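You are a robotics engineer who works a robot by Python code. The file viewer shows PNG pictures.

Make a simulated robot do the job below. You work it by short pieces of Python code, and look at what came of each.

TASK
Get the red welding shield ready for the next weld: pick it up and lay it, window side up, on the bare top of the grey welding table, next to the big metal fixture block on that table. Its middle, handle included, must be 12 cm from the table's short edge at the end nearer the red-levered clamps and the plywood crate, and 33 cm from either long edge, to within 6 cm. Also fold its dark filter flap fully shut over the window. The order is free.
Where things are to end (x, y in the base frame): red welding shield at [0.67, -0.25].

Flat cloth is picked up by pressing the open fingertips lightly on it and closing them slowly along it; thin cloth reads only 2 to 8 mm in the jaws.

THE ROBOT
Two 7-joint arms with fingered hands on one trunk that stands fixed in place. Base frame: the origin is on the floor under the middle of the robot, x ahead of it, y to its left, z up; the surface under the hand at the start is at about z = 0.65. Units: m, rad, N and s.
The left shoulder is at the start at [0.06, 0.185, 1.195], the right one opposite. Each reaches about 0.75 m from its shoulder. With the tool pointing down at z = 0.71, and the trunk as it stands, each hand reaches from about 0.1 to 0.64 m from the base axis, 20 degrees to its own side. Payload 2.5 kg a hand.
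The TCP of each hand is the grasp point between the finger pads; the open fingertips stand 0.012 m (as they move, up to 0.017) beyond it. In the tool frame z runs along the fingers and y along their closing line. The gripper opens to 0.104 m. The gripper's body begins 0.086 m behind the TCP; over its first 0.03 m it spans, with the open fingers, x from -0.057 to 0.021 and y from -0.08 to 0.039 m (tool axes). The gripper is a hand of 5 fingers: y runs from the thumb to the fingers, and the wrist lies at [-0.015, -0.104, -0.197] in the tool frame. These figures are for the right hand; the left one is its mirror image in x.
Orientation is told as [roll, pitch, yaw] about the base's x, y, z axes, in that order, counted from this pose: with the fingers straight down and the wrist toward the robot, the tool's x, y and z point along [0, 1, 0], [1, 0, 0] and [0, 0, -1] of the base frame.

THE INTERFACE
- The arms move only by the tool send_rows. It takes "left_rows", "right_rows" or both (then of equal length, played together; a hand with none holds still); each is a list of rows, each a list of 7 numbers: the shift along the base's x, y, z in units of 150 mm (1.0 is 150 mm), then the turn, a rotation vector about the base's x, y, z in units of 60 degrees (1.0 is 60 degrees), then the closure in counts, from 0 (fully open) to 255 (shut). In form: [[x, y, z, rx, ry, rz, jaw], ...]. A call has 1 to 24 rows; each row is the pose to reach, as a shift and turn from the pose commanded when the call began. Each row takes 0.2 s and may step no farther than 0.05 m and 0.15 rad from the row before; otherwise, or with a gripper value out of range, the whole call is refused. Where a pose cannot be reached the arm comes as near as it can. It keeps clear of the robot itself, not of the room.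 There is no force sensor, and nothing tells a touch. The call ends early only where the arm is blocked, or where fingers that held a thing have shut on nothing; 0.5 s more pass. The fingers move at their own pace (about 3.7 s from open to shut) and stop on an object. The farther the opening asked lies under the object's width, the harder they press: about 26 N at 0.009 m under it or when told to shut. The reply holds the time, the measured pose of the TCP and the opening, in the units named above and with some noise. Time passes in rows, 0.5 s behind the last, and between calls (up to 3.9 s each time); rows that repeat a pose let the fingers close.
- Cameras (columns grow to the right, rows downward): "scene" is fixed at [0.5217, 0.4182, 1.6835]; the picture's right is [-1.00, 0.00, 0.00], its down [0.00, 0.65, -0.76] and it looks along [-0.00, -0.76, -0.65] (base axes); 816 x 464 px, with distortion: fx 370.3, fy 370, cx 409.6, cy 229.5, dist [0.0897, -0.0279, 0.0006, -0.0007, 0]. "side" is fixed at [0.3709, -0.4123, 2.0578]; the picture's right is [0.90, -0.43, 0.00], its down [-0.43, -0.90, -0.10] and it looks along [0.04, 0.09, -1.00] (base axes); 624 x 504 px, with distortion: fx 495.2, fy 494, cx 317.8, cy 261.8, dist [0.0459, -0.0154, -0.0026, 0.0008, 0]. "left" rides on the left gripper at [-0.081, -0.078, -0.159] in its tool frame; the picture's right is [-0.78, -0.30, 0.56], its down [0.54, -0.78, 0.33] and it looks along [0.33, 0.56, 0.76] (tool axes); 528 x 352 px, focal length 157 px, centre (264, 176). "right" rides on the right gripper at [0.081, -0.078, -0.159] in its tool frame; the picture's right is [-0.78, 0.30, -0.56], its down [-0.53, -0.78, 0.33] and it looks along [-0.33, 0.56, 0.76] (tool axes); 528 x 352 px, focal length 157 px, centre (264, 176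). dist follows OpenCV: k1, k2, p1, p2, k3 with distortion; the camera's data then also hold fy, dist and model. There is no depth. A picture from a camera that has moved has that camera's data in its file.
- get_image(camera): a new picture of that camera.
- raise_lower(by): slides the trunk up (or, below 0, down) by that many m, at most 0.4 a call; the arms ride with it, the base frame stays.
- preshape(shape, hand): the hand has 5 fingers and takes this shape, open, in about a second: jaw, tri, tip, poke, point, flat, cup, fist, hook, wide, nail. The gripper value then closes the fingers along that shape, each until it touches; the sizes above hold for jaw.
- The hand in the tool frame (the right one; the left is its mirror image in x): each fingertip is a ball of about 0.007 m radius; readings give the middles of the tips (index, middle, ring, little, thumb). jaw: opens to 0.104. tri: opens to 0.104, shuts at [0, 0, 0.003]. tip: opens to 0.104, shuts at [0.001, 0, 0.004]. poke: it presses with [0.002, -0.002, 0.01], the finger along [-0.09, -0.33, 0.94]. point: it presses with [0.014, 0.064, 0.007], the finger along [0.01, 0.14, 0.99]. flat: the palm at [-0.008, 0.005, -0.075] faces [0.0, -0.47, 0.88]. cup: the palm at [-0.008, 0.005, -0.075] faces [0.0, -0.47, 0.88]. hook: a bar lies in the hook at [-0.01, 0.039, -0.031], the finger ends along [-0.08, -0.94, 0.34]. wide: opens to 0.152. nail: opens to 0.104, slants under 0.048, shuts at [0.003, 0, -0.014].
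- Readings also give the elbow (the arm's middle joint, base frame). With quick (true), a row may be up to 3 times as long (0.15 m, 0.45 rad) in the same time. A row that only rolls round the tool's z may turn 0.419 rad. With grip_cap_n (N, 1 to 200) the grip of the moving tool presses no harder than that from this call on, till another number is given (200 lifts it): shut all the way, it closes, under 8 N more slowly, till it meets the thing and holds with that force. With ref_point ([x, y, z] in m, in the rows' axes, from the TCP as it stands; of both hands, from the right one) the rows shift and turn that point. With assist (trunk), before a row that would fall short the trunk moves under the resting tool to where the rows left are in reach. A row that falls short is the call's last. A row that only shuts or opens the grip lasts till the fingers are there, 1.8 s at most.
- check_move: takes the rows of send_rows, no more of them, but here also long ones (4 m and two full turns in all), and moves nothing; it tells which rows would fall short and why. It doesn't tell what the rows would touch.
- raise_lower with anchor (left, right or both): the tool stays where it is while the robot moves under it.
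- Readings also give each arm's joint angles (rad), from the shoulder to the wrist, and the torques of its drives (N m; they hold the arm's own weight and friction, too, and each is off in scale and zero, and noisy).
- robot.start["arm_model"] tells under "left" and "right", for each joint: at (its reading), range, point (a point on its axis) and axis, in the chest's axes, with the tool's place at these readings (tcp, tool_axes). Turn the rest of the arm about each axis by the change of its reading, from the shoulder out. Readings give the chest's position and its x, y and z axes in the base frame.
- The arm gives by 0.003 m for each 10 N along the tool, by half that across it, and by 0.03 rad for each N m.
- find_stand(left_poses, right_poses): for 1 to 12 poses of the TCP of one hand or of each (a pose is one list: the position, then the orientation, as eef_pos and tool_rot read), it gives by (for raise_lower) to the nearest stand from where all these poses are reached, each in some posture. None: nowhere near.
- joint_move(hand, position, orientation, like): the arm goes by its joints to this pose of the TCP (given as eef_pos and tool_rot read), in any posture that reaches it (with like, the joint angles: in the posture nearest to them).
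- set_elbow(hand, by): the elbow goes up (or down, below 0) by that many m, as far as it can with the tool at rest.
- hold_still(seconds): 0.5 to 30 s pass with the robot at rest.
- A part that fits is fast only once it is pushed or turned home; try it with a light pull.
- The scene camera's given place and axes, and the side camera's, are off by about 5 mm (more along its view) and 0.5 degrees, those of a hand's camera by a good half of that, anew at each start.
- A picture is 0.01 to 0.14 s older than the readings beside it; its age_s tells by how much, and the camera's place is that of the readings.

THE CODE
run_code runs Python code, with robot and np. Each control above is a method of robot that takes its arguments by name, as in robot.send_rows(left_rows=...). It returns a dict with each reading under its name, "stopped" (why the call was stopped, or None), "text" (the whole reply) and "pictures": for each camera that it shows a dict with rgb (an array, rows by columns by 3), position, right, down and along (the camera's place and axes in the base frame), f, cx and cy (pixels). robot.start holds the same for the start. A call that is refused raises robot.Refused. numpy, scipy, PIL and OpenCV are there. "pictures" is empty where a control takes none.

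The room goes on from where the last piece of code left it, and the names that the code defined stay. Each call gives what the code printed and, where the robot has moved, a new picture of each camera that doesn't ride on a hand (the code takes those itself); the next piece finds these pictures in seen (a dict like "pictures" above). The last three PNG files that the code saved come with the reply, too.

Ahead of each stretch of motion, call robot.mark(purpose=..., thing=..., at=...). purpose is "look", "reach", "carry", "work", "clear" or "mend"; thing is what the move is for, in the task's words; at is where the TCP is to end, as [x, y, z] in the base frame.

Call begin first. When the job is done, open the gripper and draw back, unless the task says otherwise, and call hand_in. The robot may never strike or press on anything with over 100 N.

Request:
begin()

```text
The code runs in /workdir/runs/start0.
clock: 0.0
left_eef_pos: [0.3814, -0.0325, 1.2777]
left_tool_rot: [-0.001, 0.002, 0.001]
left_gripper_width: 0.1037
left_shape: jaw
left_fingertips: [[-0.0063, 0.0579, 0.0027], [0.0114, 0.0594, 0.0041], [0.0277, 0.0608, 0.0005], [0.0428, 0.0567, -0.0192], [0.0, -0.0588, 0.0018]]
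left_joint angles: [2.475, 0.227, -1.553, 1.538, 1.82, -1.653, 1.325]
left_joint torques: [6.51, 2.59, 2.9, -3.35, -0.81, 0.19, -0.01]
left_elbow: [0.2257, 0.2235, 1.4045]
right_eef_pos: [0.2416, -0.356, 1.2846]
right_tool_rot: [-0.001, 0.003, -0.001]
right_gripper_width: 0.1035
right_shape: jaw
right_fingertips: [[0.0067, 0.0577, 0.0028], [-0.0113, 0.0579, 0.0036], [-0.0282, 0.0581, 0.0007], [-0.043, 0.0573, -0.0192], [0.0002, -0.0588, 0.0017]]
right_joint angles: [0.843, 1.963, 0.199, 1.841, 2.068, -1.831, 0.335]
right_joint torques: [0.9, 3.59, 3.09, -2.26, -0.2, 0.93, 0.0]
right_elbow: [-0.0063, -0.4314, 1.2832]
trunk travel left (down, up): [-0.75, 0.1]
chest position: [0.0018, -0.0025, 1.1951]
chest axes: [[1.0, 0.0, -0.002], [0.0, 1.0, 0.0019], [0.002, -0.0019, 1.0]]
at 0 s; pictures: scene, side
```

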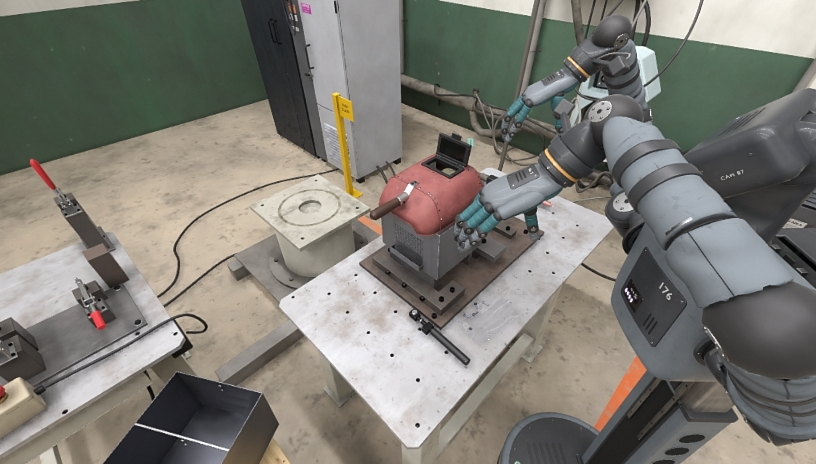

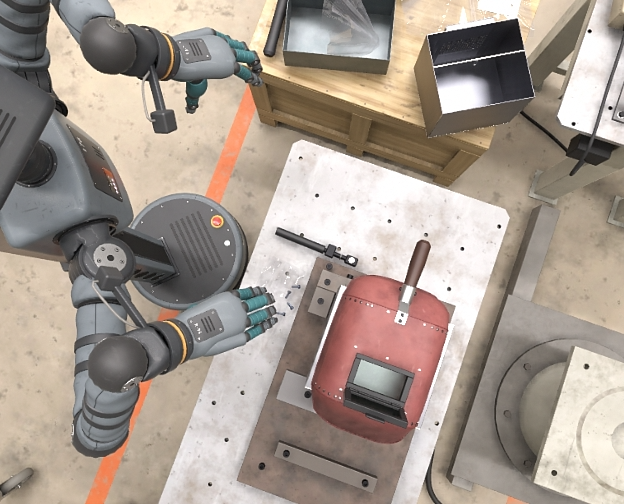

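```python
import numpy as np, cv2, json
from PIL import Image
st=robot.start
print(st.keys())
for k,v in st.items():
    if k not in('pictures',): print(k, v if k!='text' else '')
for c,p in st['pictures'].items():
    print(c,{k:(v if k!='rgb' else v.shape) for k,v in p.items()})
def crop(p,x0,y0,x1,y1,s,name):
    im=Image.fromarray(np.asarray(p['rgb']).astype(np.uint8)).crop((x0,y0,x1,y1)).resize((int((x1-x0)*s),int((y1-y0)*s)),Image.BICUBIC)
    im.save(name)
P=st['pictures']
crop(P['scene'],260,100,640,464,3,'a.png')
crop(P['side'],220,130,540,504,3,'b.png')
```

```text
dict_keys(['stopped', 'text', 'clock', 'left_eef_pos', 'left_tool_rot', 'left_gripper_width', 'left_shape', 'left_fingertips', 'left_joint angles', 'left_joint torques', 'left_elbow', 'right_eef_pos', 'right_tool_rot', 'right_gripper_width', 'right_shape', 'right_fingertips', 'right_joint angles', 'right_joint torques', 'right_elbow', 'trunk travel left (down, up)', 'chest position', 'chest axes', 'pictures', 'arm_model'])
stopped None
text 
clock 0.0
left_eef_pos [0.3814, -0.0325, 1.2777]
left_tool_rot [-0.001, 0.002, 0.001]
left_gripper_width 0.1037
left_shape jaw
left_fingertips [[-0.0063, 0.0579, 0.0027], [0.0114, 0.0594, 0.0041], [0.0277, 0.0608, 0.0005], [0.0428, 0.0567, -0.0192], [0.0, -0.0588, 0.0018]]
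left_joint angles [2.475, 0.227, -1.553, 1.538, 1.82, -1.653, 1.325]
left_joint torques [6.51, 2.59, 2.9, -3.35, -0.81, 0.19, -0.01]
left_elbow [0.2257, 0.2235, 1.4045]
right_eef_pos [0.2416, -0.356, 1.2846]
right_tool_rot [-0.001, 0.003, -0.001]
right_gripper_width 0.1035
right_shape jaw
right_fingertips [[0.0067, 0.0577, 0.0028], [-0.0113, 0.0579, 0.0036], [-0.0282, 0.0581, 0.0007], [-0.043, 0.0573, -0.0192], [0.0002, -0.0588, 0.0017]]
right_joint angles [0.843, 1.963, 0.199, 1.841, 2.068, -1.831, 0.335]
right_joint torques [0.9, 3.59, 3.09, -2.26, -0.2, 0.93, 0.0]
right_elbow [-0.0063, -0.4314, 1.2832]
trunk travel left (down, up) [-0.75, 0.1]
chest position [0.0018, -0.0025, 1.1951]
chest axes [[1.0, 0.0, -0.002], [0.0, 1.0, 0.0019], [0.002, -0.0019, 1.0]]
arm_model {'left': {'at': [2.47488, 0.22724, -1.55352, 1.53781, 1.8202, -1.65248, 1.3247], 'range': [[-1.15192, 2.96706], [-0.40143, 2.56563], [-2.56563, 2.56563], [0.03491, 2.51327], [-2.86234, 2.86234], [-2.00713, 2.00713], [-3.00197, 3.00197]], 'point': [[0.0576, 0.1271, -0.0002], [0.0576, 0.1873, -0.0003], [0.1063, 0.2057, 0.0618], [0.2224, 0.2291, 0.2104], [0.2462, 0.1555, 0.2432], [0.2713, -0.012, 0.2805], [0.3045, -0.0121, 0.2367]], 'axis': [[0.0, -1.0, 0.0019], [-0.7871, 0.0012, 0.6168], [-0.601, -0.2268, -0.7664], [0.7894, -0.0181, -0.6136], [-0.1451, 0.9657, -0.2152], [-0.7729, -0.2464, -0.5848], [-0.6039, 0.0024, 0.7971]], 'slides': [False, False, False, False, False, False, False], 'tcp': [0.3763, -0.0276, 0.0836], 'tool_axes': [[-0.0009, 1.0, -0.0037], [1.0, 0.0009, 0.0026], [0.0026, -0.0037, -1.0]]}, 'right': {'at': [0.84369, 1.96419, 0.19949, 1.84097, 2.06752, -1.83155, 0.33598], 'range': [[-1.15192, 2.96706], [-0.40143, 2.56563], [-2.56563, 2.56563], [0.03491, 2.51327], [-2.86234, 2.86234], [-2.00713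, 2.00713], [-3.00197, 3.00197]], 'point': [[0.0576, -0.1225, 0.0003], [0.0576, -0.1827, 0.0004], [0.0344, -0.2575, 0.0212], [-0.0096, -0.4304, 0.0867], [0.0342, -0.4215, 0.1578], [0.1333, -0.3659, 0.2888], [0.1665, -0.366, 0.245]], 'axis': [[0.0, -1.0, 0.0019], [-0.6632, -0.0014, -0.7484], [-0.2869, -0.9231, 0.256], [-0.8089, 0.3766, 0.4514], [0.5711, 0.3211, 0.7555], [0.2628, -0.9434, 0.2024], [0.6042, -0.0026, -0.7968]], 'slides': [False, False, False, False, False, False, False], 'tcp': [0.2383, -0.3515, 0.0918], 'tool_axes': [[-0.0002, 1.0, -0.0034], [1.0, 0.0002, 0.003], [0.003, -0.0034, -1.0]]}}
scene {'position': array([0.5217, 0.4182, 1.6835]), 'right': array([-1.    ,  0.0018,  0.    ]), 'down': array([ 0.0012,  0.651 , -0.7591]), 'along': array([-0.0014, -0.7591, -0.651 ]), 'f': 370.3, 'cx': 409.6, 'cy': 229.5, 'fy': 370.0, 'dist': array([ 0.0897, -0.0279,  0.0006, -0.0007,  0.    ]), 'model': 'radial', 'age_s': 0.113, 'rgb': (464, 816, 3)}
right {'position': array([ 0.1647, -0.2757,  1.4439]), 'right': array([ 0.2963, -0.7767,  0.5558]), 'down': array([-0.7777, -0.5341, -0.3317]), 'along': array([ 0.5545, -0.334 , -0.7622]), 'f': 157.1, 'cx': 264.0, 'cy': 176.0, 'age_s': 0.023, 'rgb': (352, 528, 3)}
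left {'position': array([ 0.3028, -0.1135,  1.437 ]), 'right': array([-0.2963, -0.7763, -0.5564]), 'down': array([-0.7783,  0.5339, -0.3304]), 'along': array([ 0.5536,  0.3351, -0.7624]), 'f': 157.1, 'cx': 264.0, 'cy': 176.0, 'age_s': 0.045, 'rgb': (352, 528, 3)}
side {'position': array([ 0.3709, -0.4123,  2.0578]), 'right': array([ 0.9041, -0.4274,  0.    ]), 'down': array([-0.4254, -0.8999, -0.0963]), 'along': array([ 0.0412,  0.0871, -0.9954]), 'f': 495.2, 'cx': 317.8, 'cy': 261.8, 'fy': 494.0, 'dist': array([ 0.0459, -0.0154, -0.0026,  0.0008,  0.    ]), 'model': 'radial', 'age_s': 0.105, 'rgb': (504, 624, 3)}
at 0 s; pictures: a.png, b.png
```

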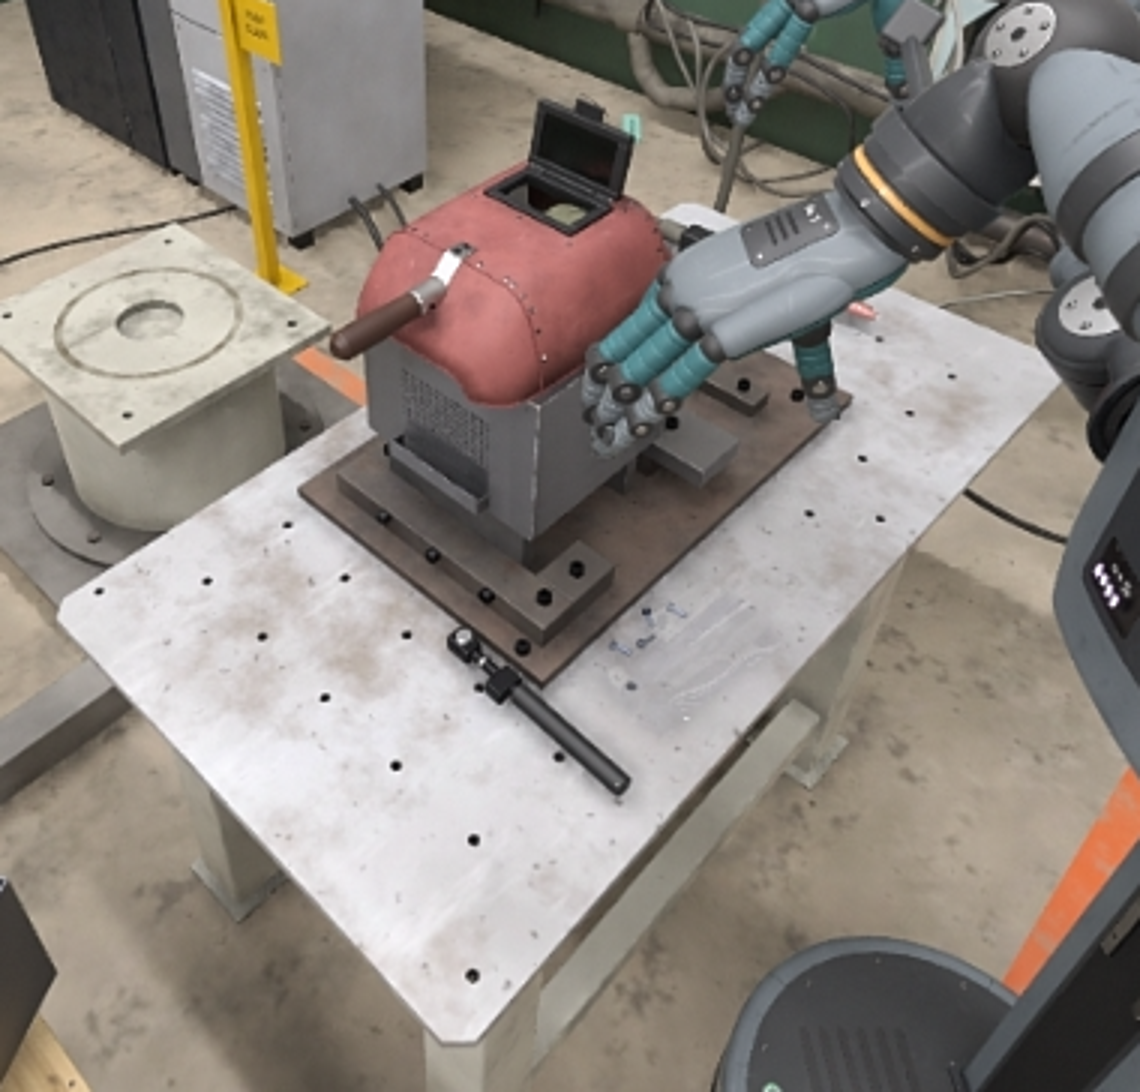

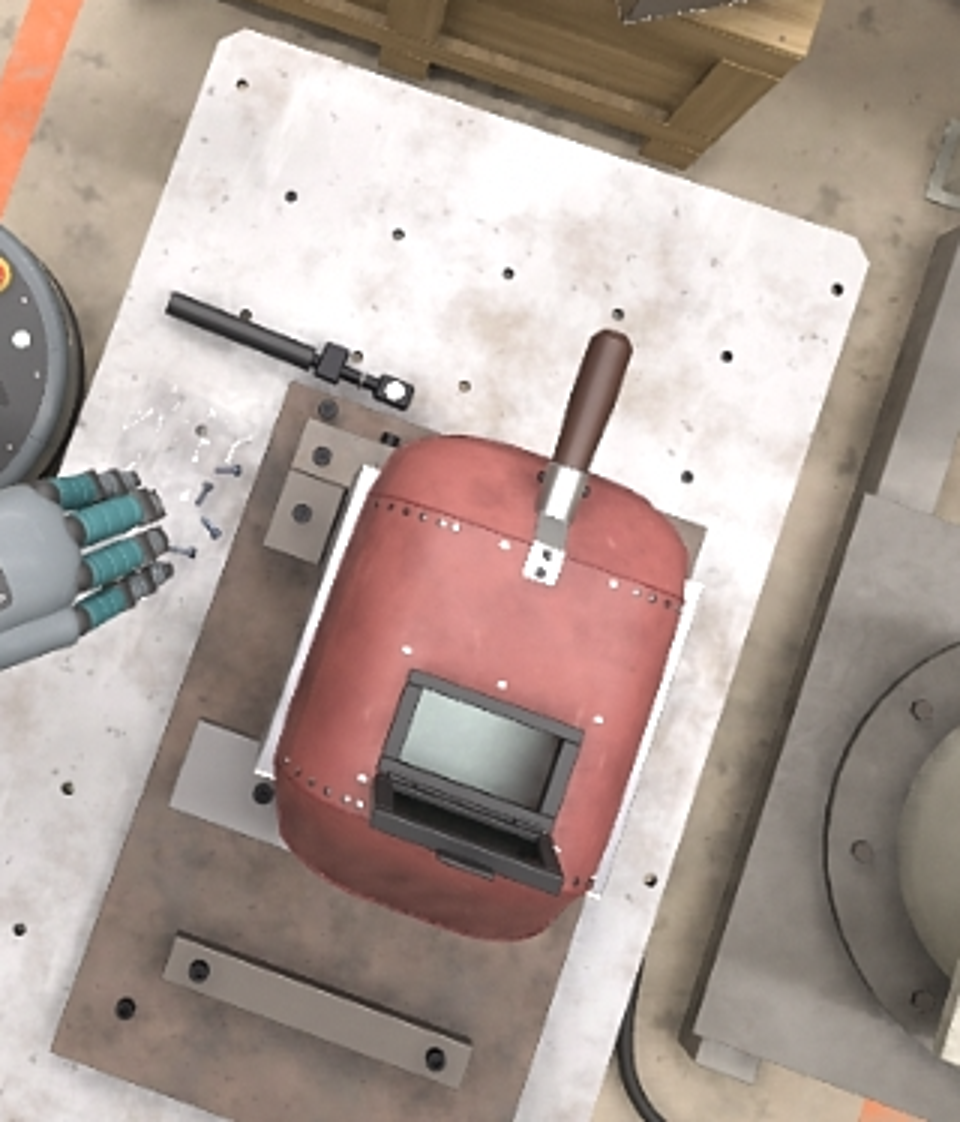

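```python
crop(P['left'],0,0,528,352,2,'a.png')
crop(P['right'],0,0,528,352,2,'b.png')
crop(P['scene'],355,120,505,290,7,'c.png')
```

```text
at 0 s; pictures: a.png, b.png, c.png
```

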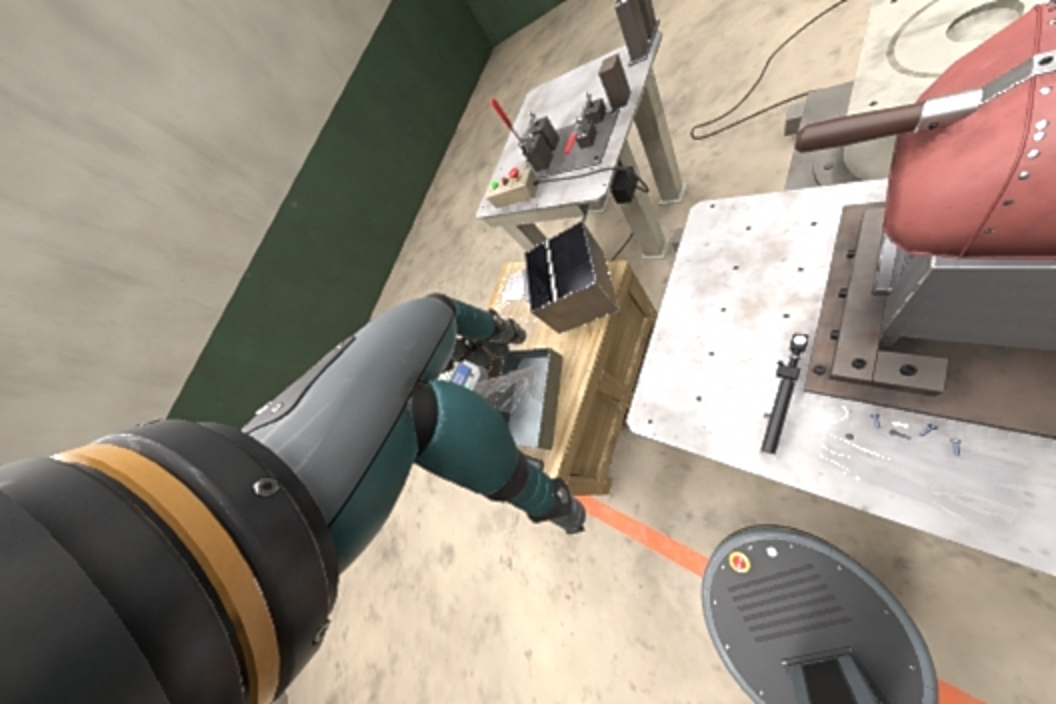

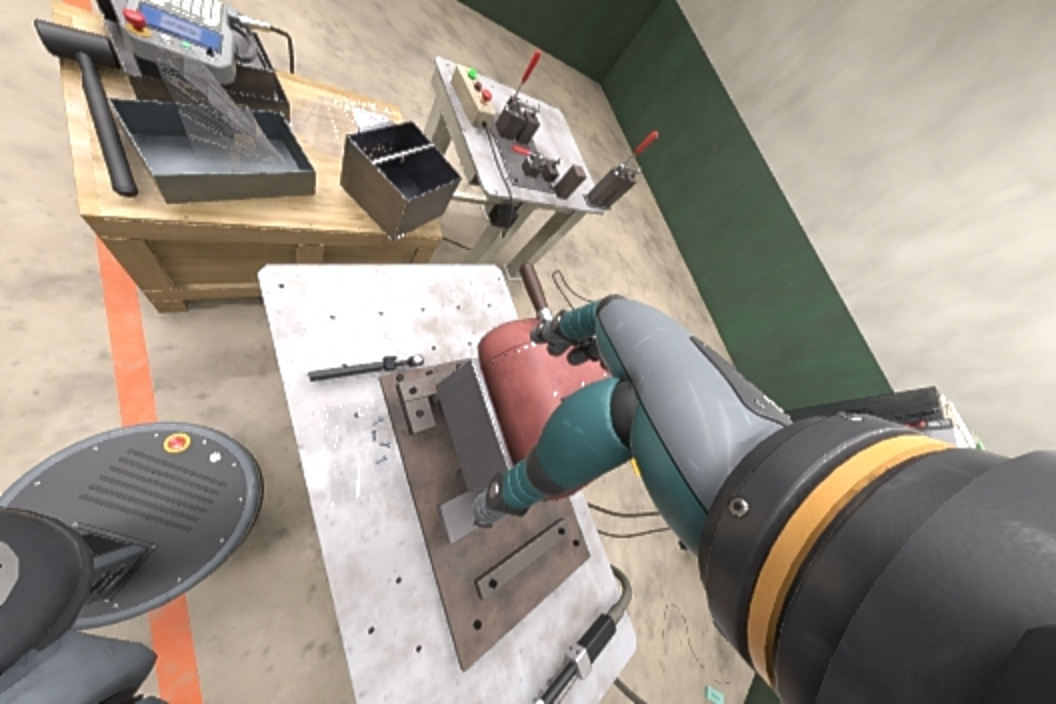

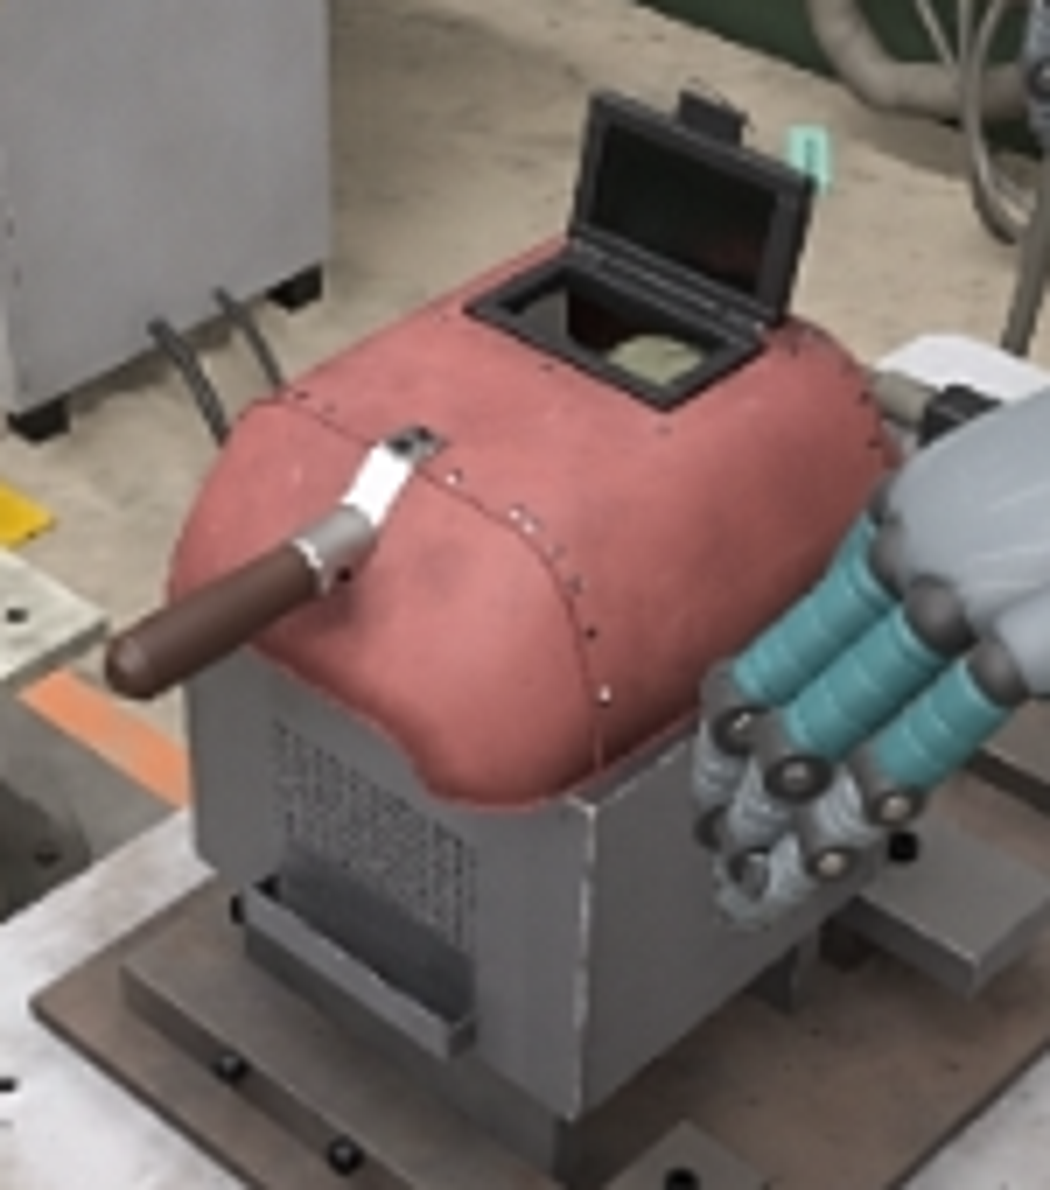

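```python
def Rcam(p):
    R=np.array([p['right'],p['down'],p['along']],float)
    u,s,vt=np.linalg.svd(R); return u@vt
def Kd(p):
    K=np.array([[p['f'],0,p['cx']],[0,p.get('fy',p['f']),p['cy']],[0,0,1.]])
    d=np.array(p.get('dist',np.zeros(5)),float); return K,d
def ray(p,uv):
    K,d=Kd(p); n=cv2.undistortPoints(np.array([[uv]],float),K,d)[0,0]
    v=Rcam(p).T@np.array([n[0],n[1],1]); return np.array(p['position'],float),v/np.linalg.norm(v)
def proj(p,X):
    X=np.atleast_2d(np.array(X,float)); K,d=Kd(p)
    Xc=(X-np.array(p['position']))@Rcam(p).T
    return cv2.projectPoints(Xc,np.zeros(3),np.zeros(3),K,d)[0][:,0]
def onz(p,uv,z):
    o,v=ray(p,uv); return o+v*(z-o[2])/v[2]
def tri(obs):
    A=np.zeros((3,3));b=np.zeros(3)
    for p,uv in obs:
        o,v=ray(p,uv); M=np.eye(3)-np.outer(v,v); A+=M;b+=M@o
    X=np.linalg.solve(A,b)
    return X,[np.round(proj(p,X)[0]-np.array(uv),1) for p,uv in obs]
np.set_printoptions(precision=4,suppress=True,linewidth=160)
S=lambda x,y:(P['scene'],(260+x/3-.5,100+y/3-.5))
S7=lambda x,y:(P['scene'],(355+x/7-.5,120+y/7-.5))
D=lambda x,y:(P['side'],(220+x/3-.5,130+y/3-.5))
L=lambda x,y:(P['left'],(x/2-.5,y/2-.5))
Rr=lambda x,y:(P['right'],(x/2-.5,y/2-.5))
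pts={
'hole near corner':[S(472,975),D(242,84),Rr(281,286)],
'hole far corner':[S(99,591),D(837,289),L(712,206)],
'hole a':[S(474,840),D(291,196),L(699,398),Rr(332,317)],
'hole b':[S(396,765),D(398,234),L(711,353),Rr(381,313)],
'hole c':[S(325,697),D(508,273)],
'tool end':[S(622,787),D(171,303),L(768,450),Rr(310,376)],
'tool head':[S(461,637),D(394,391),L(800,341),Rr(417,358)],
'plate corner near':[S(545,682),D(292,381),L(804,389),Rr(380,377)],
'plate corner far':[S(299,489),D(706,525),L(843,206)],
'handle tip':[S7(118,668),D(614,333),L(797,140),Rr(526,265)],
'ferrule':[S7(312,568),D(567,470),L(920,117)],
'screw1':[S7(402,446),D(546,555),L(1046,61)],
'screw2':[S7(424,435),D(541,573)],
'frame corner near':[S7(666,405),D(412,670)],
'frame corner far':[S7(466,306),D(584,732)],
'flap top near':[S7(812,178),D(371,822)],
'flap top far':[S7(594,92),D(561,888)],
'tab':[S7(715,100),D(466,868)],
'block corner':[S7(588,805),D(364,466),L(932,262)],
}
T={}
for k,o in pts.items():
    X,r=tri(o);T[k]=X;print(k,X,r)
for n,uv in {'c1a':(218,44),'c1b':(246,29),'c2a':(855,238),'c2b':(868,263),'e':(50,482),'e2':(598,1120)}.items():
    print(n,onz(*D(*uv),0.65))
crop(P['side'],300,230,465,450,6,'a.png')
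crop(P['left'],380,0,528,200,6,'b.png')
```

```text
hole near corner [0.5061 0.0018 0.6577] [array([-1.6,  0.3]), array([-1.3,  2.3]), array([-0.5, -1. ])]
hole far corner [ 0.9296 -0.4189  0.659 ] [array([-0.8,  0.1]), array([-1.7,  1.7]), array([-0.7, -0.3])]
hole a [ 0.5015 -0.1173  0.6596] [array([-1.2, -0.1]), array([-1.5,  2.1]), array([-0.7, -0. ]), array([-0.1, -0.5])]
hole b [ 0.578  -0.1942  0.6596] [array([-0.9,  0.1]), array([-1.5,  2.1]), array([-0.5, -0.1]), array([-0. , -0.6])]
hole c [ 0.6569 -0.2698  0.667 ] [array([-1.3, -0.3]), array([-1.4,  0.5])]
tool end [ 0.356  -0.1641  0.6747] [array([-1.1, -0.5]), array([-1.1,  1.7]), array([-1.,  0.]), array([-0.2, -0.3])]
tool head [ 0.5078 -0.3283  0.6872] [array([0.2, 0.4]), array([-1.4,  1.3]), array([-1.5, -0.8]), array([ 0.3, -0.1])]
plate corner near [ 0.4246 -0.279   0.679 ] [array([-1.4, -0.2]), array([-2. ,  1.7]), array([-0.6, -0.1]), array([-0.1, -0.5])]
plate corner far [ 0.7125 -0.5628  0.6785] [array([-0.7,  0. ]), array([-2. ,  1.6]), array([-1.1, -0.5])]
handle tip [ 0.625  -0.3804  1.046 ] [array([0.2, 1.6]), array([-1.2,  2.2]), array([-0.3, -0.7]), array([ 0.6, -1. ])]
ferrule [ 0.5533 -0.448   1.0488] [array([-1. ,  0.5]), array([-2.1,  1. ]), array([ 0. , -1.5])]
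screw1 [ 0.5129 -0.4918  1.0788] [array([0.1, 0.7]), array([-1. ,  0.9]), array([-0.8, -1.9])]
screw2 [ 0.5054 -0.4998  1.0818] [array([-0.5, -0.1]), array([-0.7,  0.2])]
frame corner near [ 0.4023 -0.5201  1.0832] [array([-0.4, -0.1]), array([-0.7,  0.2])]
frame corner far [ 0.4851 -0.6028  1.0827] [array([-0.4, -0.1]), array([-0.7,  0.2])]
flap top near [ 0.34   -0.5819  1.1557] [array([-0.2, -0. ]), array([-0.2,  0.1])]
flap top far [ 0.4259 -0.664   1.1548] [array([0.2, 0. ]), array([ 0.4, -0.1])]
tab [ 0.3785 -0.6262  1.1696] [array([-0.3, -0. ]), array([-0.6,  0.2])]
block corner [ 0.4375 -0.3854  0.9755] [array([-0.3, -0.1]), array([-0.8,  0.6]), array([-1. , -0.2])]
c1a [0.5089 0.0545 0.65  ]
c1b [0.5399 0.0564 0.65  ]
c2a [ 0.9774 -0.38    0.65  ]
c2b [ 0.9774 -0.4068  0.65  ]
e [ 0.185  -0.2635  0.65  ]
e2 [ 0.3949 -0.9999  0.65  ]
at 0 s; pictures: a.png, b.png
```

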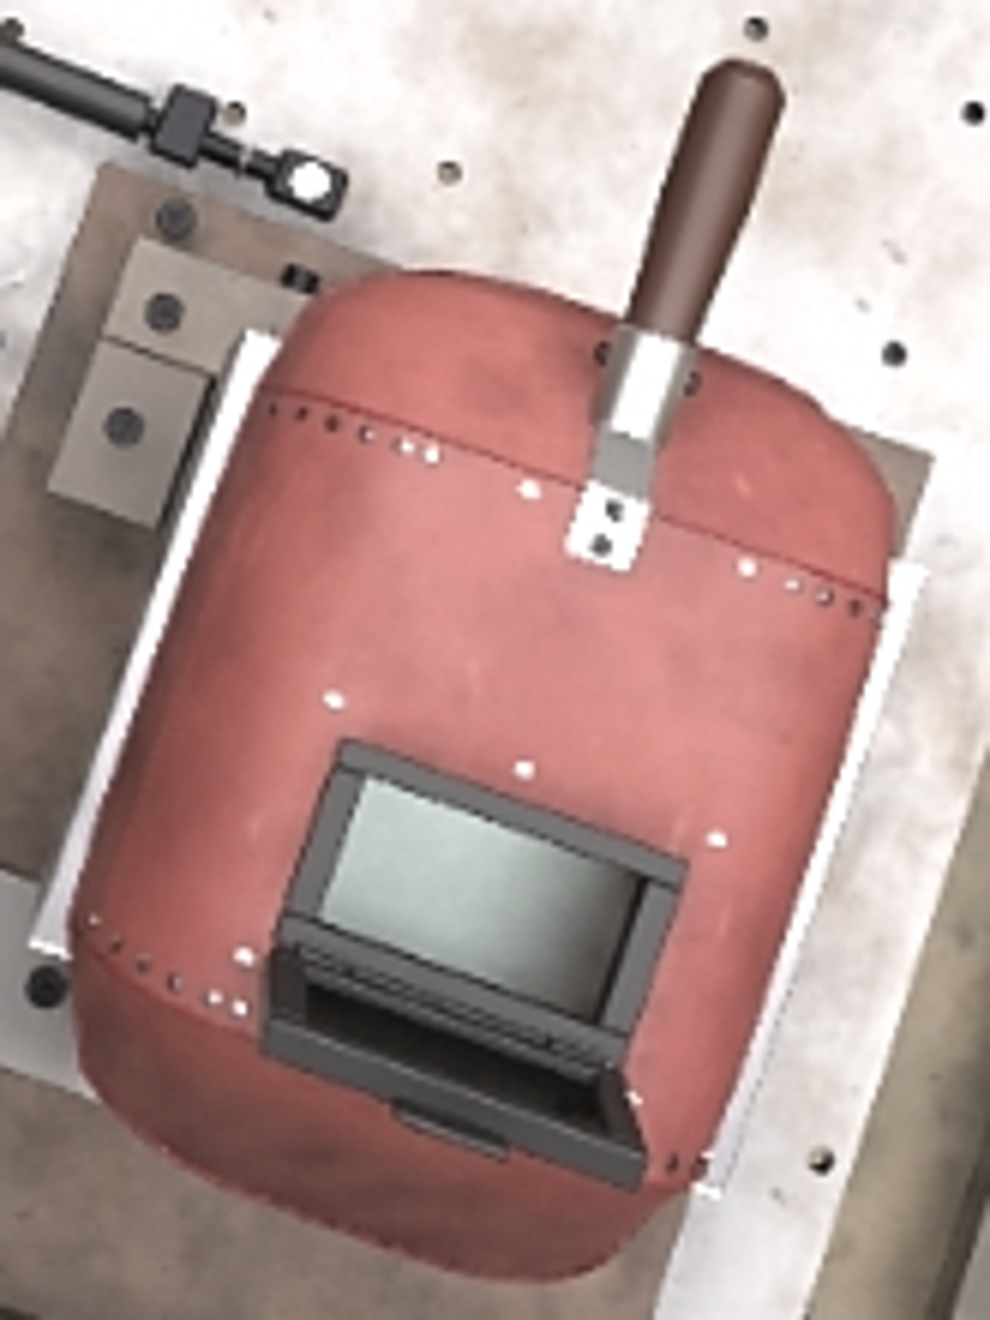

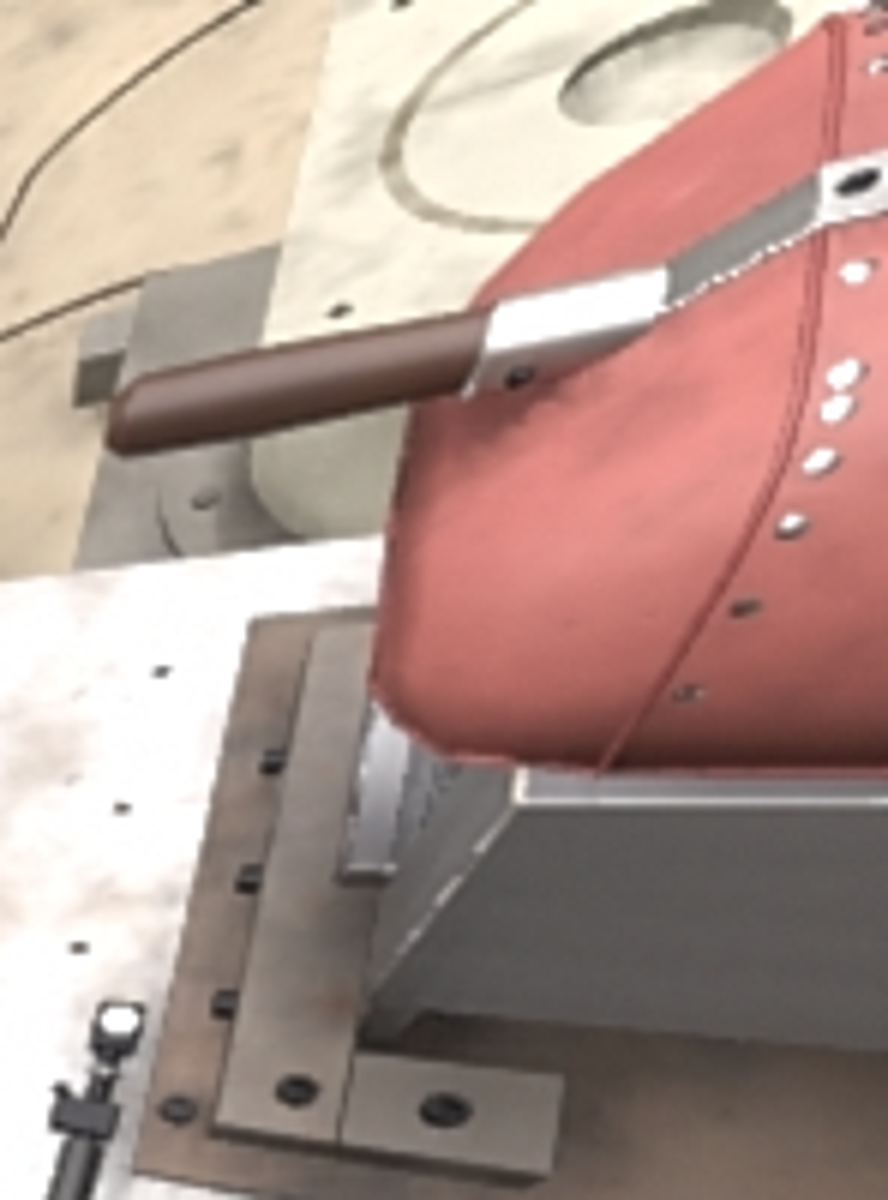

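```python
def grab(cam,n=4):
    ps=[robot.get_image(camera=cam) for _ in range(n)]
    p=dict(ps[-1]['pictures'][cam])
    p['rgb']=np.mean([np.asarray(q['pictures'][cam]['rgb'],float) for q in ps],0)
    for k in('position','right','down','along'):
        p[k]=np.mean([q['pictures'][cam][k] for q in ps],0)
    return p,ps
A0={}
for c in('scene','side','left','right'):
    A0[c],ps=grab(c,5)
    print(c,[q['pictures'][c]['position'] for q in ps])
print(ps[-1]['text'])
def uv2xy(u,v): return np.array([(u+v),(u-v)])/np.sqrt(2)
def W(u,v,z): return np.array([*uv2xy(u,v),z])
def UV(X): X=np.array(X); return np.stack([(X[...,0]+X[...,1])/2**.5,(X[...,0]-X[...,1])/2**.5,X[...,2]],-1)
def ortho(p,z,u0,u1,v0,v1,res):
    us=np.arange(u1,u0,-res);vs=np.arange(v0,v1,res)
    V,U=np.meshgrid(vs,us)
    X=np.stack([(U+V)/2**.5,(U-V)/2**.5,np.full_like(U,z)],-1).reshape(-1,3)
    K,d=Kd(p);Xc=(X-p['position'])@Rcam(p).T
    x=Xc[:,0]/Xc[:,2];y=Xc[:,1]/Xc[:,2];r2=x*x+y*y;k=1+d[0]*r2+d[1]*r2*r2
    xd=x*k+2*d[2]*x*y+d[3]*(r2+2*x*x);yd=y*k+d[2]*(r2+2*y*y)+2*d[3]*x*y
    mx=(K[0,0]*xd+K[0,2]).reshape(U.shape).astype(np.float32);my=(K[1,1]*yd+K[1,2]).reshape(U.shape).astype(np.float32)
    return cv2.remap(np.asarray(p['rgb']).astype(np.uint8),mx,my,cv2.INTER_CUBIC)
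ims=[ortho(A0[c],0.655,-0.75,0.47,0.28,1.02,0.0016) for c in A0]
Image.fromarray(np.hstack(ims)).save('a.png')
for k in T: print(k,UV(T[k]))
```

```text
scene [array([0.5217, 0.4182, 1.6835]), array([0.5217, 0.4182, 1.6835]), array([0.5217, 0.4182, 1.6835]), array([0.5217, 0.4182, 1.6835]), array([0.5217, 0.4182, 1.6835])]
side [array([ 0.3709, -0.4123,  2.0578]), array([ 0.3709, -0.4123,  2.0578]), array([ 0.3709, -0.4123,  2.0578]), array([ 0.3709, -0.4123,  2.0578]), array([ 0.3709, -0.4123,  2.0578])]
left [array([ 0.3028, -0.1135,  1.437 ]), array([ 0.3028, -0.1135,  1.437 ]), array([ 0.3028, -0.1135,  1.437 ]), array([ 0.3028, -0.1135,  1.437 ]), array([ 0.3028, -0.1135,  1.437 ])]
right [array([ 0.1647, -0.2757,  1.4439]), array([ 0.1647, -0.2757,  1.4439]), array([ 0.1647, -0.2757,  1.4439]), array([ 0.1647, -0.2757,  1.4439]), array([ 0.1647, -0.2757,  1.4439])]
taken
hole near corner [0.3591 0.3565 0.6577]
hole far corner [0.3611 0.9535 0.659 ]
hole a [0.2717 0.4375 0.6596]
hole b [0.2714 0.5461 0.6596]
hole c [0.2737 0.6553 0.667 ]
tool end [0.1357 0.3678 0.6747]
tool head [0.127  0.5912 0.6872]
plate corner near [0.103  0.4975 0.679 ]
plate corner far [0.1059 0.9018 0.6785]
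handle tip [0.173 0.711 1.046]
ferrule [0.0745 0.708  1.0488]
screw1 [0.0149 0.7104 1.0788]
screw2 [0.0039 0.7108 1.0818]
frame corner near [-0.0833  0.6522  1.0832]
frame corner far [-0.0832  0.7692  1.0827]
flap top near [-0.1711  0.6519  1.1557]
flap top far [-0.1684  0.7707  1.1548]
tab [-0.1751  0.7104  1.1696]
block corner [0.0368 0.5819 0.9755]
at 0 s; pictures: a.png
```

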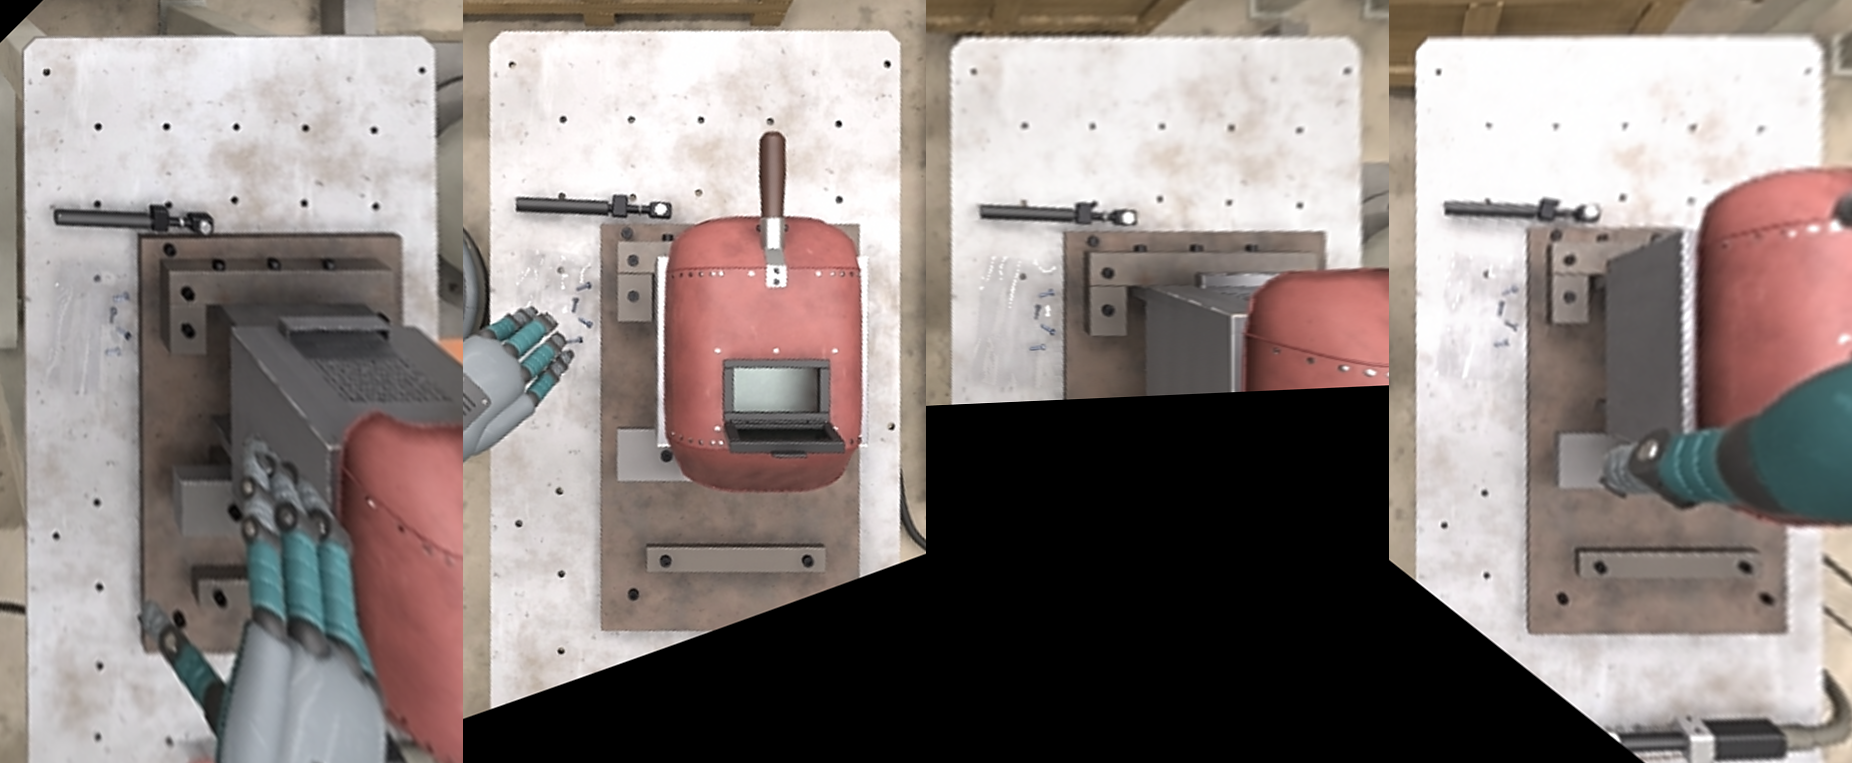

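```python
from scipy.optimize import least_squares
from scipy.spatial.transform import Rotation as Ro
from scipy import ndimage as ndi
def blob(p,uv,r=3,dark=True):
    g=np.asarray(p['rgb'],float).mean(2)
    if not dark: g=255-g
    x,y=int(round(uv[0])),int(round(uv[1]))
    w=ndi.gaussian_filter(g,0.7)[y-2:y+3,x-2:x+3]; j,i=np.unravel_index(w.argmin(),w.shape); x+=i-2;y+=j-2
    w=g[y-r:y+r+1,x-r:x+r+1]; bg=np.median(w); a=np.clip(bg-w-0.2*(bg-w.min()),0,None)
    yy,xx=np.mgrid[y-r:y+r+1,x-r:x+r+1]
    return np.array([(a*xx).sum()/a.sum(),(a*yy).sum()/a.sum()])
off={'scene':0,'side':463,'left':926,'right':1389}
H={ 'h0':{'scene':(46,72),'side':(512,64),'left':(974,71),'right':(1438,71)},
'h1':{'scene':(422,70),'side':(887,64),'left':(1347,71),'right':(1808,71)},
'h2':{'scene':(98,127),'side':(563,119),'left':(1024,126),'right':(1489,126)},
'h3':{'scene':(166,127),'side':(631,119),'left':(1093,126),'right':(1556,126)},
'h4':{'scene':(236,127),'side':(701,120),'left':(1162,126),'right':(1625,126)},
'h5':{'scene':(305,128),'side':(770,121),'left':(1231,128),'right':(1693,128)},
'h6':{'scene':(374,130),'side':(838,124),'left':(1299,130),'right':(1761,129)},
'h7':{'scene':(234,200),'side':(699,192),'left':(1160,199),'right':(1623,199)},
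'h8':{'scene':(304,203),'left':(1229,202),'right':(1692,201)},
'h9':{'scene':(375,206),'side':(839,199),'left':(1300,205)},
'h10':{'scene':(96,502),'side':(560,491),'right':(1485,493)},
'h11':{'scene':(56,536),'side':(519,524),'right':(1444,525)},
'h12':{'scene':(99,587),'side':(561,574),'right':(1487,575)},
'h13':{'scene':(100,666),'side':(561,651)},}
OBS=[]
for k,d in H.items():
    for c,(x,y) in d.items():
        X=W(0.47-y*0.0016,0.28+(x-off[c])*0.0016,0.655)
        uv=proj(A0[c],X)[0]; b=blob(A0[c],uv); OBS.append((k,c,b,0.25))
nm={id(P[c]):c for c in P}
for k in['screw1','screw2','frame corner near','frame corner far','block corner','plate corner near','plate corner far','flap top near','flap top far']:
    for p,uv in pts[k]: OBS.append((k,nm[id(p)],np.array(uv),0.7))
def adj(p,x):
    q=dict(p); R=Rcam(p)@Ro.from_rotvec(x[3:6]).as_matrix().T
    q['position']=np.array(p['position'])+x[:3];q['right'],q['down'],q['along']=R; return q
def BA(cams,OBS):
    cn=list(cams); names=sorted({o[0] for o in OBS})
    X0=np.array([tri([(cams[c],uv) for k,c,uv,s in OBS if k==n])[0] for n in names])
    def f(x):
        C={c:adj(cams[c],x[6*i:6*i+6]) for i,c in enumerate(cn)}
        X=x[6*len(cn):-1].reshape(-1,3); r=[]
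        for k,c,uv,s in OBS: r+=list((proj(C[c],X[names.index(k)])[0]-uv)/s)
        for i,c in enumerate(cn):
            sc=1 if c in('scene','side') else 0.6
            dp=Rcam(cams[c])@x[6*i:6*i+3]
            r+=list(dp/(np.array([.004,.004,.007])*sc))+list(x[6*i+3:6*i+6]/(0.007*sc))
        for n in names:
            if n[0]=='h' and n[1].isdigit(): r.append((X[names.index(n),2]-x[-1])/0.0005)
        return np.array(r)
    s=least_squares(f,np.r_[np.zeros(6*len(cn)),X0.ravel(),0.655],loss='soft_l1',f_scale=2)
    x=s.x; cov=np.linalg.inv(s.jac.T@s.jac)
    print('cost',s.cost,'table z',x[-1],np.sqrt(cov[-1,-1]))
    return {c:x[6*i:6*i+6] for i,c in enumerate(cn)},dict(zip(names,x[6*len(cn):-1].reshape(-1,3)))
CX,XX=BA(A0,OBS)
print(CX)
for k in XX: print(k,UV(XX[k]))
C0={c:adj(A0[c],CX[c]) for c in A0}
for k in pts: 
    X,r=tri([(C0[nm[id(p)]],uv) for p,uv in pts[k]]); print(k,UV(X),r)
```

```text
cost 51.87588685797248 table z 0.6449536070747027 0.006971032742558295
{'scene': array([ 0.0002, -0.0008, -0.0022,  0.0061, -0.0057, -0.0039]), 'side': array([ 0.0028,  0.0009, -0.002 , -0.004 ,  0.007 ,  0.0005]), 'left': array([-0.0004,  0.0011, -0.0025,  0.0026, -0.0009, -0.0003]), 'right': array([-0.0016, -0.0001,  0.0043,  0.0007,  0.0041,  0.0002])}
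block corner [0.0346 0.5835 0.9634]
flap top far [-0.1748  0.7731  1.1408]
flap top near [-0.1772  0.6534  1.1416]
frame corner far [-0.0881  0.7721  1.0688]
frame corner near [-0.0882  0.6539  1.0692]
h0 [0.3605 0.3548 0.645 ]
h1 [0.3615 0.9582 0.6451]
h10 [-0.3261  0.4308  0.645 ]
h11 [-0.3787  0.3652  0.6449]
h12 [-0.4601  0.4341  0.6449]
h13 [-0.585   0.4335  0.6449]
h2 [0.2729 0.437  0.6449]
h3 [0.2724 0.5466 0.6448]
h4 [0.2718 0.6587 0.645 ]
h5 [0.2695 0.7702 0.6449]
h6 [0.2655 0.8799 0.645 ]
h7 [0.155  0.6549 0.645 ]
h8 [0.1491 0.7665 0.6449]
h9 [0.144 0.881 0.645]
plate corner far [0.1043 0.9065 0.6631]
plate corner near [0.1024 0.4983 0.662 ]
screw1 [0.0129 0.7123 1.0688]
screw2 [0.0001 0.7128 1.0689]
hole near corner [0.3604 0.3549 0.6446] [array([0.2, 0.2]), array([-0. ,  0.1]), array([ 0.1, -0.1])]
hole far corner [0.3616 0.9566 0.6473] [array([0.1, 0. ]), array([ 0.2, -0.2]), array([ 0.1, -0. ])]
hole a [0.2731 0.4369 0.6461] [array([-0.1, -0.1]), array([ 0.1, -0.1]), array([0. , 0.3]), array([ 0.2, -0. ])]
hole b [0.2727 0.5466 0.6467] [array([0., 0.]), array([ 0.2, -0.1]), array([0.2, 0.2]), array([ 0.1, -0.1])]
hole c [0.2718 0.6582 0.6474] [array([0.1, 0. ]), array([ 0.1, -0. ])]
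tool end [0.1357 0.3664 0.6581] [array([-0. , -0.3]), array([ 0.5, -0.3]), array([-0.3,  0.5]), array([0.2, 0.2])]
tool head [0.1266 0.5929 0.6723] [array([0.9, 0.1]), array([ 0.3, -0.5]), array([-0.7, -0.4]), array([0.2, 0.4])]
plate corner near [0.1023 0.4982 0.6624] [array([-0.7, -0.2]), array([-0.3, -0. ]), array([0.2, 0.3]), array([ 0., -0.])]
plate corner far [0.1042 0.9064 0.6629] [array([-0.2, -0.1]), array([-0.3,  0.2]), array([-0.2,  0.1])]
handle tip [0.1729 0.7118 1.0403] [array([0.3, 0.6]), array([0.2, 0.2]), array([ 0.5, -0.7]), array([-0.1, -0.3])]
ferrule [0.073  0.7099 1.0392] [array([-0.8,  0. ]), array([-0.8, -0.2]), array([ 1.2, -0.4])]
screw1 [0.0128 0.7124 1.0691] [array([0.2, 0.1]), array([ 0.2, -0.1]), array([ 0.3, -0.3])]
screw2 [0.0001 0.7127 1.0689] [array([-0., -0.]), array([-0.1,  0. ])]
frame corner near [-0.0882  0.6539  1.0692] [array([0., 0.]), array([ 0., -0.])]
frame corner far [-0.0882  0.772   1.0688] [array([-0.1, -0. ]), array([-0.2,  0.1])]
flap top near [-0.177   0.6535  1.1417] [array([0.1, 0. ]), array([ 0.2, -0.1])]
flap top far [-0.1744  0.7736  1.1408] [array([0.4, 0. ]), array([ 0.6, -0.2])]
tab [-0.1812  0.7127  1.1557] [array([-0.2, -0. ]), array([-0.3,  0.1])]
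block corner [0.0346 0.5835 0.963 ] [array([ 0.1, -0.3]), array([ 0.7, -0.3]), array([0.2, 0.9])]
at 0 s; pictures: none, as the robot has not moved
```

```python
R0=np.array([[0,1,0],[1,0,0],[0,0,-1.]]).T
def Rt(rpy): return Ro.from_euler('xyz',rpy).as_matrix()@R0
def tips(r,h): return np.array(r[h+'_eef_pos'])+np.array(r[h+'_fingertips'])@Rt(r[h+'_tool_rot']).T
from PIL import ImageDraw
def over(p,box,s,sets,rad=None):
    x0,y0,x1,y1=box
    im=Image.fromarray(np.asarray(p['rgb']).astype(np.uint8)).crop(box).resize((int((x1-x0)*s),int((y1-y0)*s)),Image.BICUBIC)
    d=ImageDraw.Draw(im)
    for q,X,col in sets:
        X=np.atleast_2d(X)
        for Xi,uv in zip(X,proj(q,X)):
            x=(uv[0]+.5-x0)*s;y=(uv[1]+.5-y0)*s
            r=2 if rad is None else rad*q['f']/((Xi-q['position'])@q['along'])*s
            if r>0: d.ellipse([x-r,y-r,x+r,y+r],outline=col)
    return im
def tile(ims,name,cols=2):
    w=max(i.width for i in ims);h=max(i.height for i in ims);rows=(len(ims)+cols-1)//cols
    o=Image.new('RGB',(w*cols,h*rows))
    for k,i in enumerate(ims): o.paste(i,((k%cols)*w,(k//cols)*h))
    o.save(name)
tl,tr=tips(st,'left'),tips(st,'right')
ims=[over(A0['scene'],(445,180,555,260),8,[(A0['scene'],tl,'yellow'),(C0['scene'],tl,'red')],.007),
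over(A0['scene'],(480,80,590,160),8,[(A0['scene'],tr,'yellow'),(C0['scene'],tr,'red')],.007),
over(A0['side'],(170,40,280,120),8,[(A0['side'],tl,'yellow'),(C0['side'],tl,'red')],.007),
over(A0['side'],(185,275,295,355),8,[(A0['side'],tr,'yellow'),(C0['side'],tr,'red')],.007)]
tile(ims,'a.png')
ims=[over(A0['left'],(190,135,310,275),6,[(A0['left'],tl,'yellow'),(C0['left'],tl,'red')],.007),
over(A0['right'],(218,135,338,275),6,[(A0['right'],tr,'yellow'),(C0['right'],tr,'red')],.007)]
tile(ims,'b.png')
```

```text
at 0 s; pictures: a.png, b.png
```

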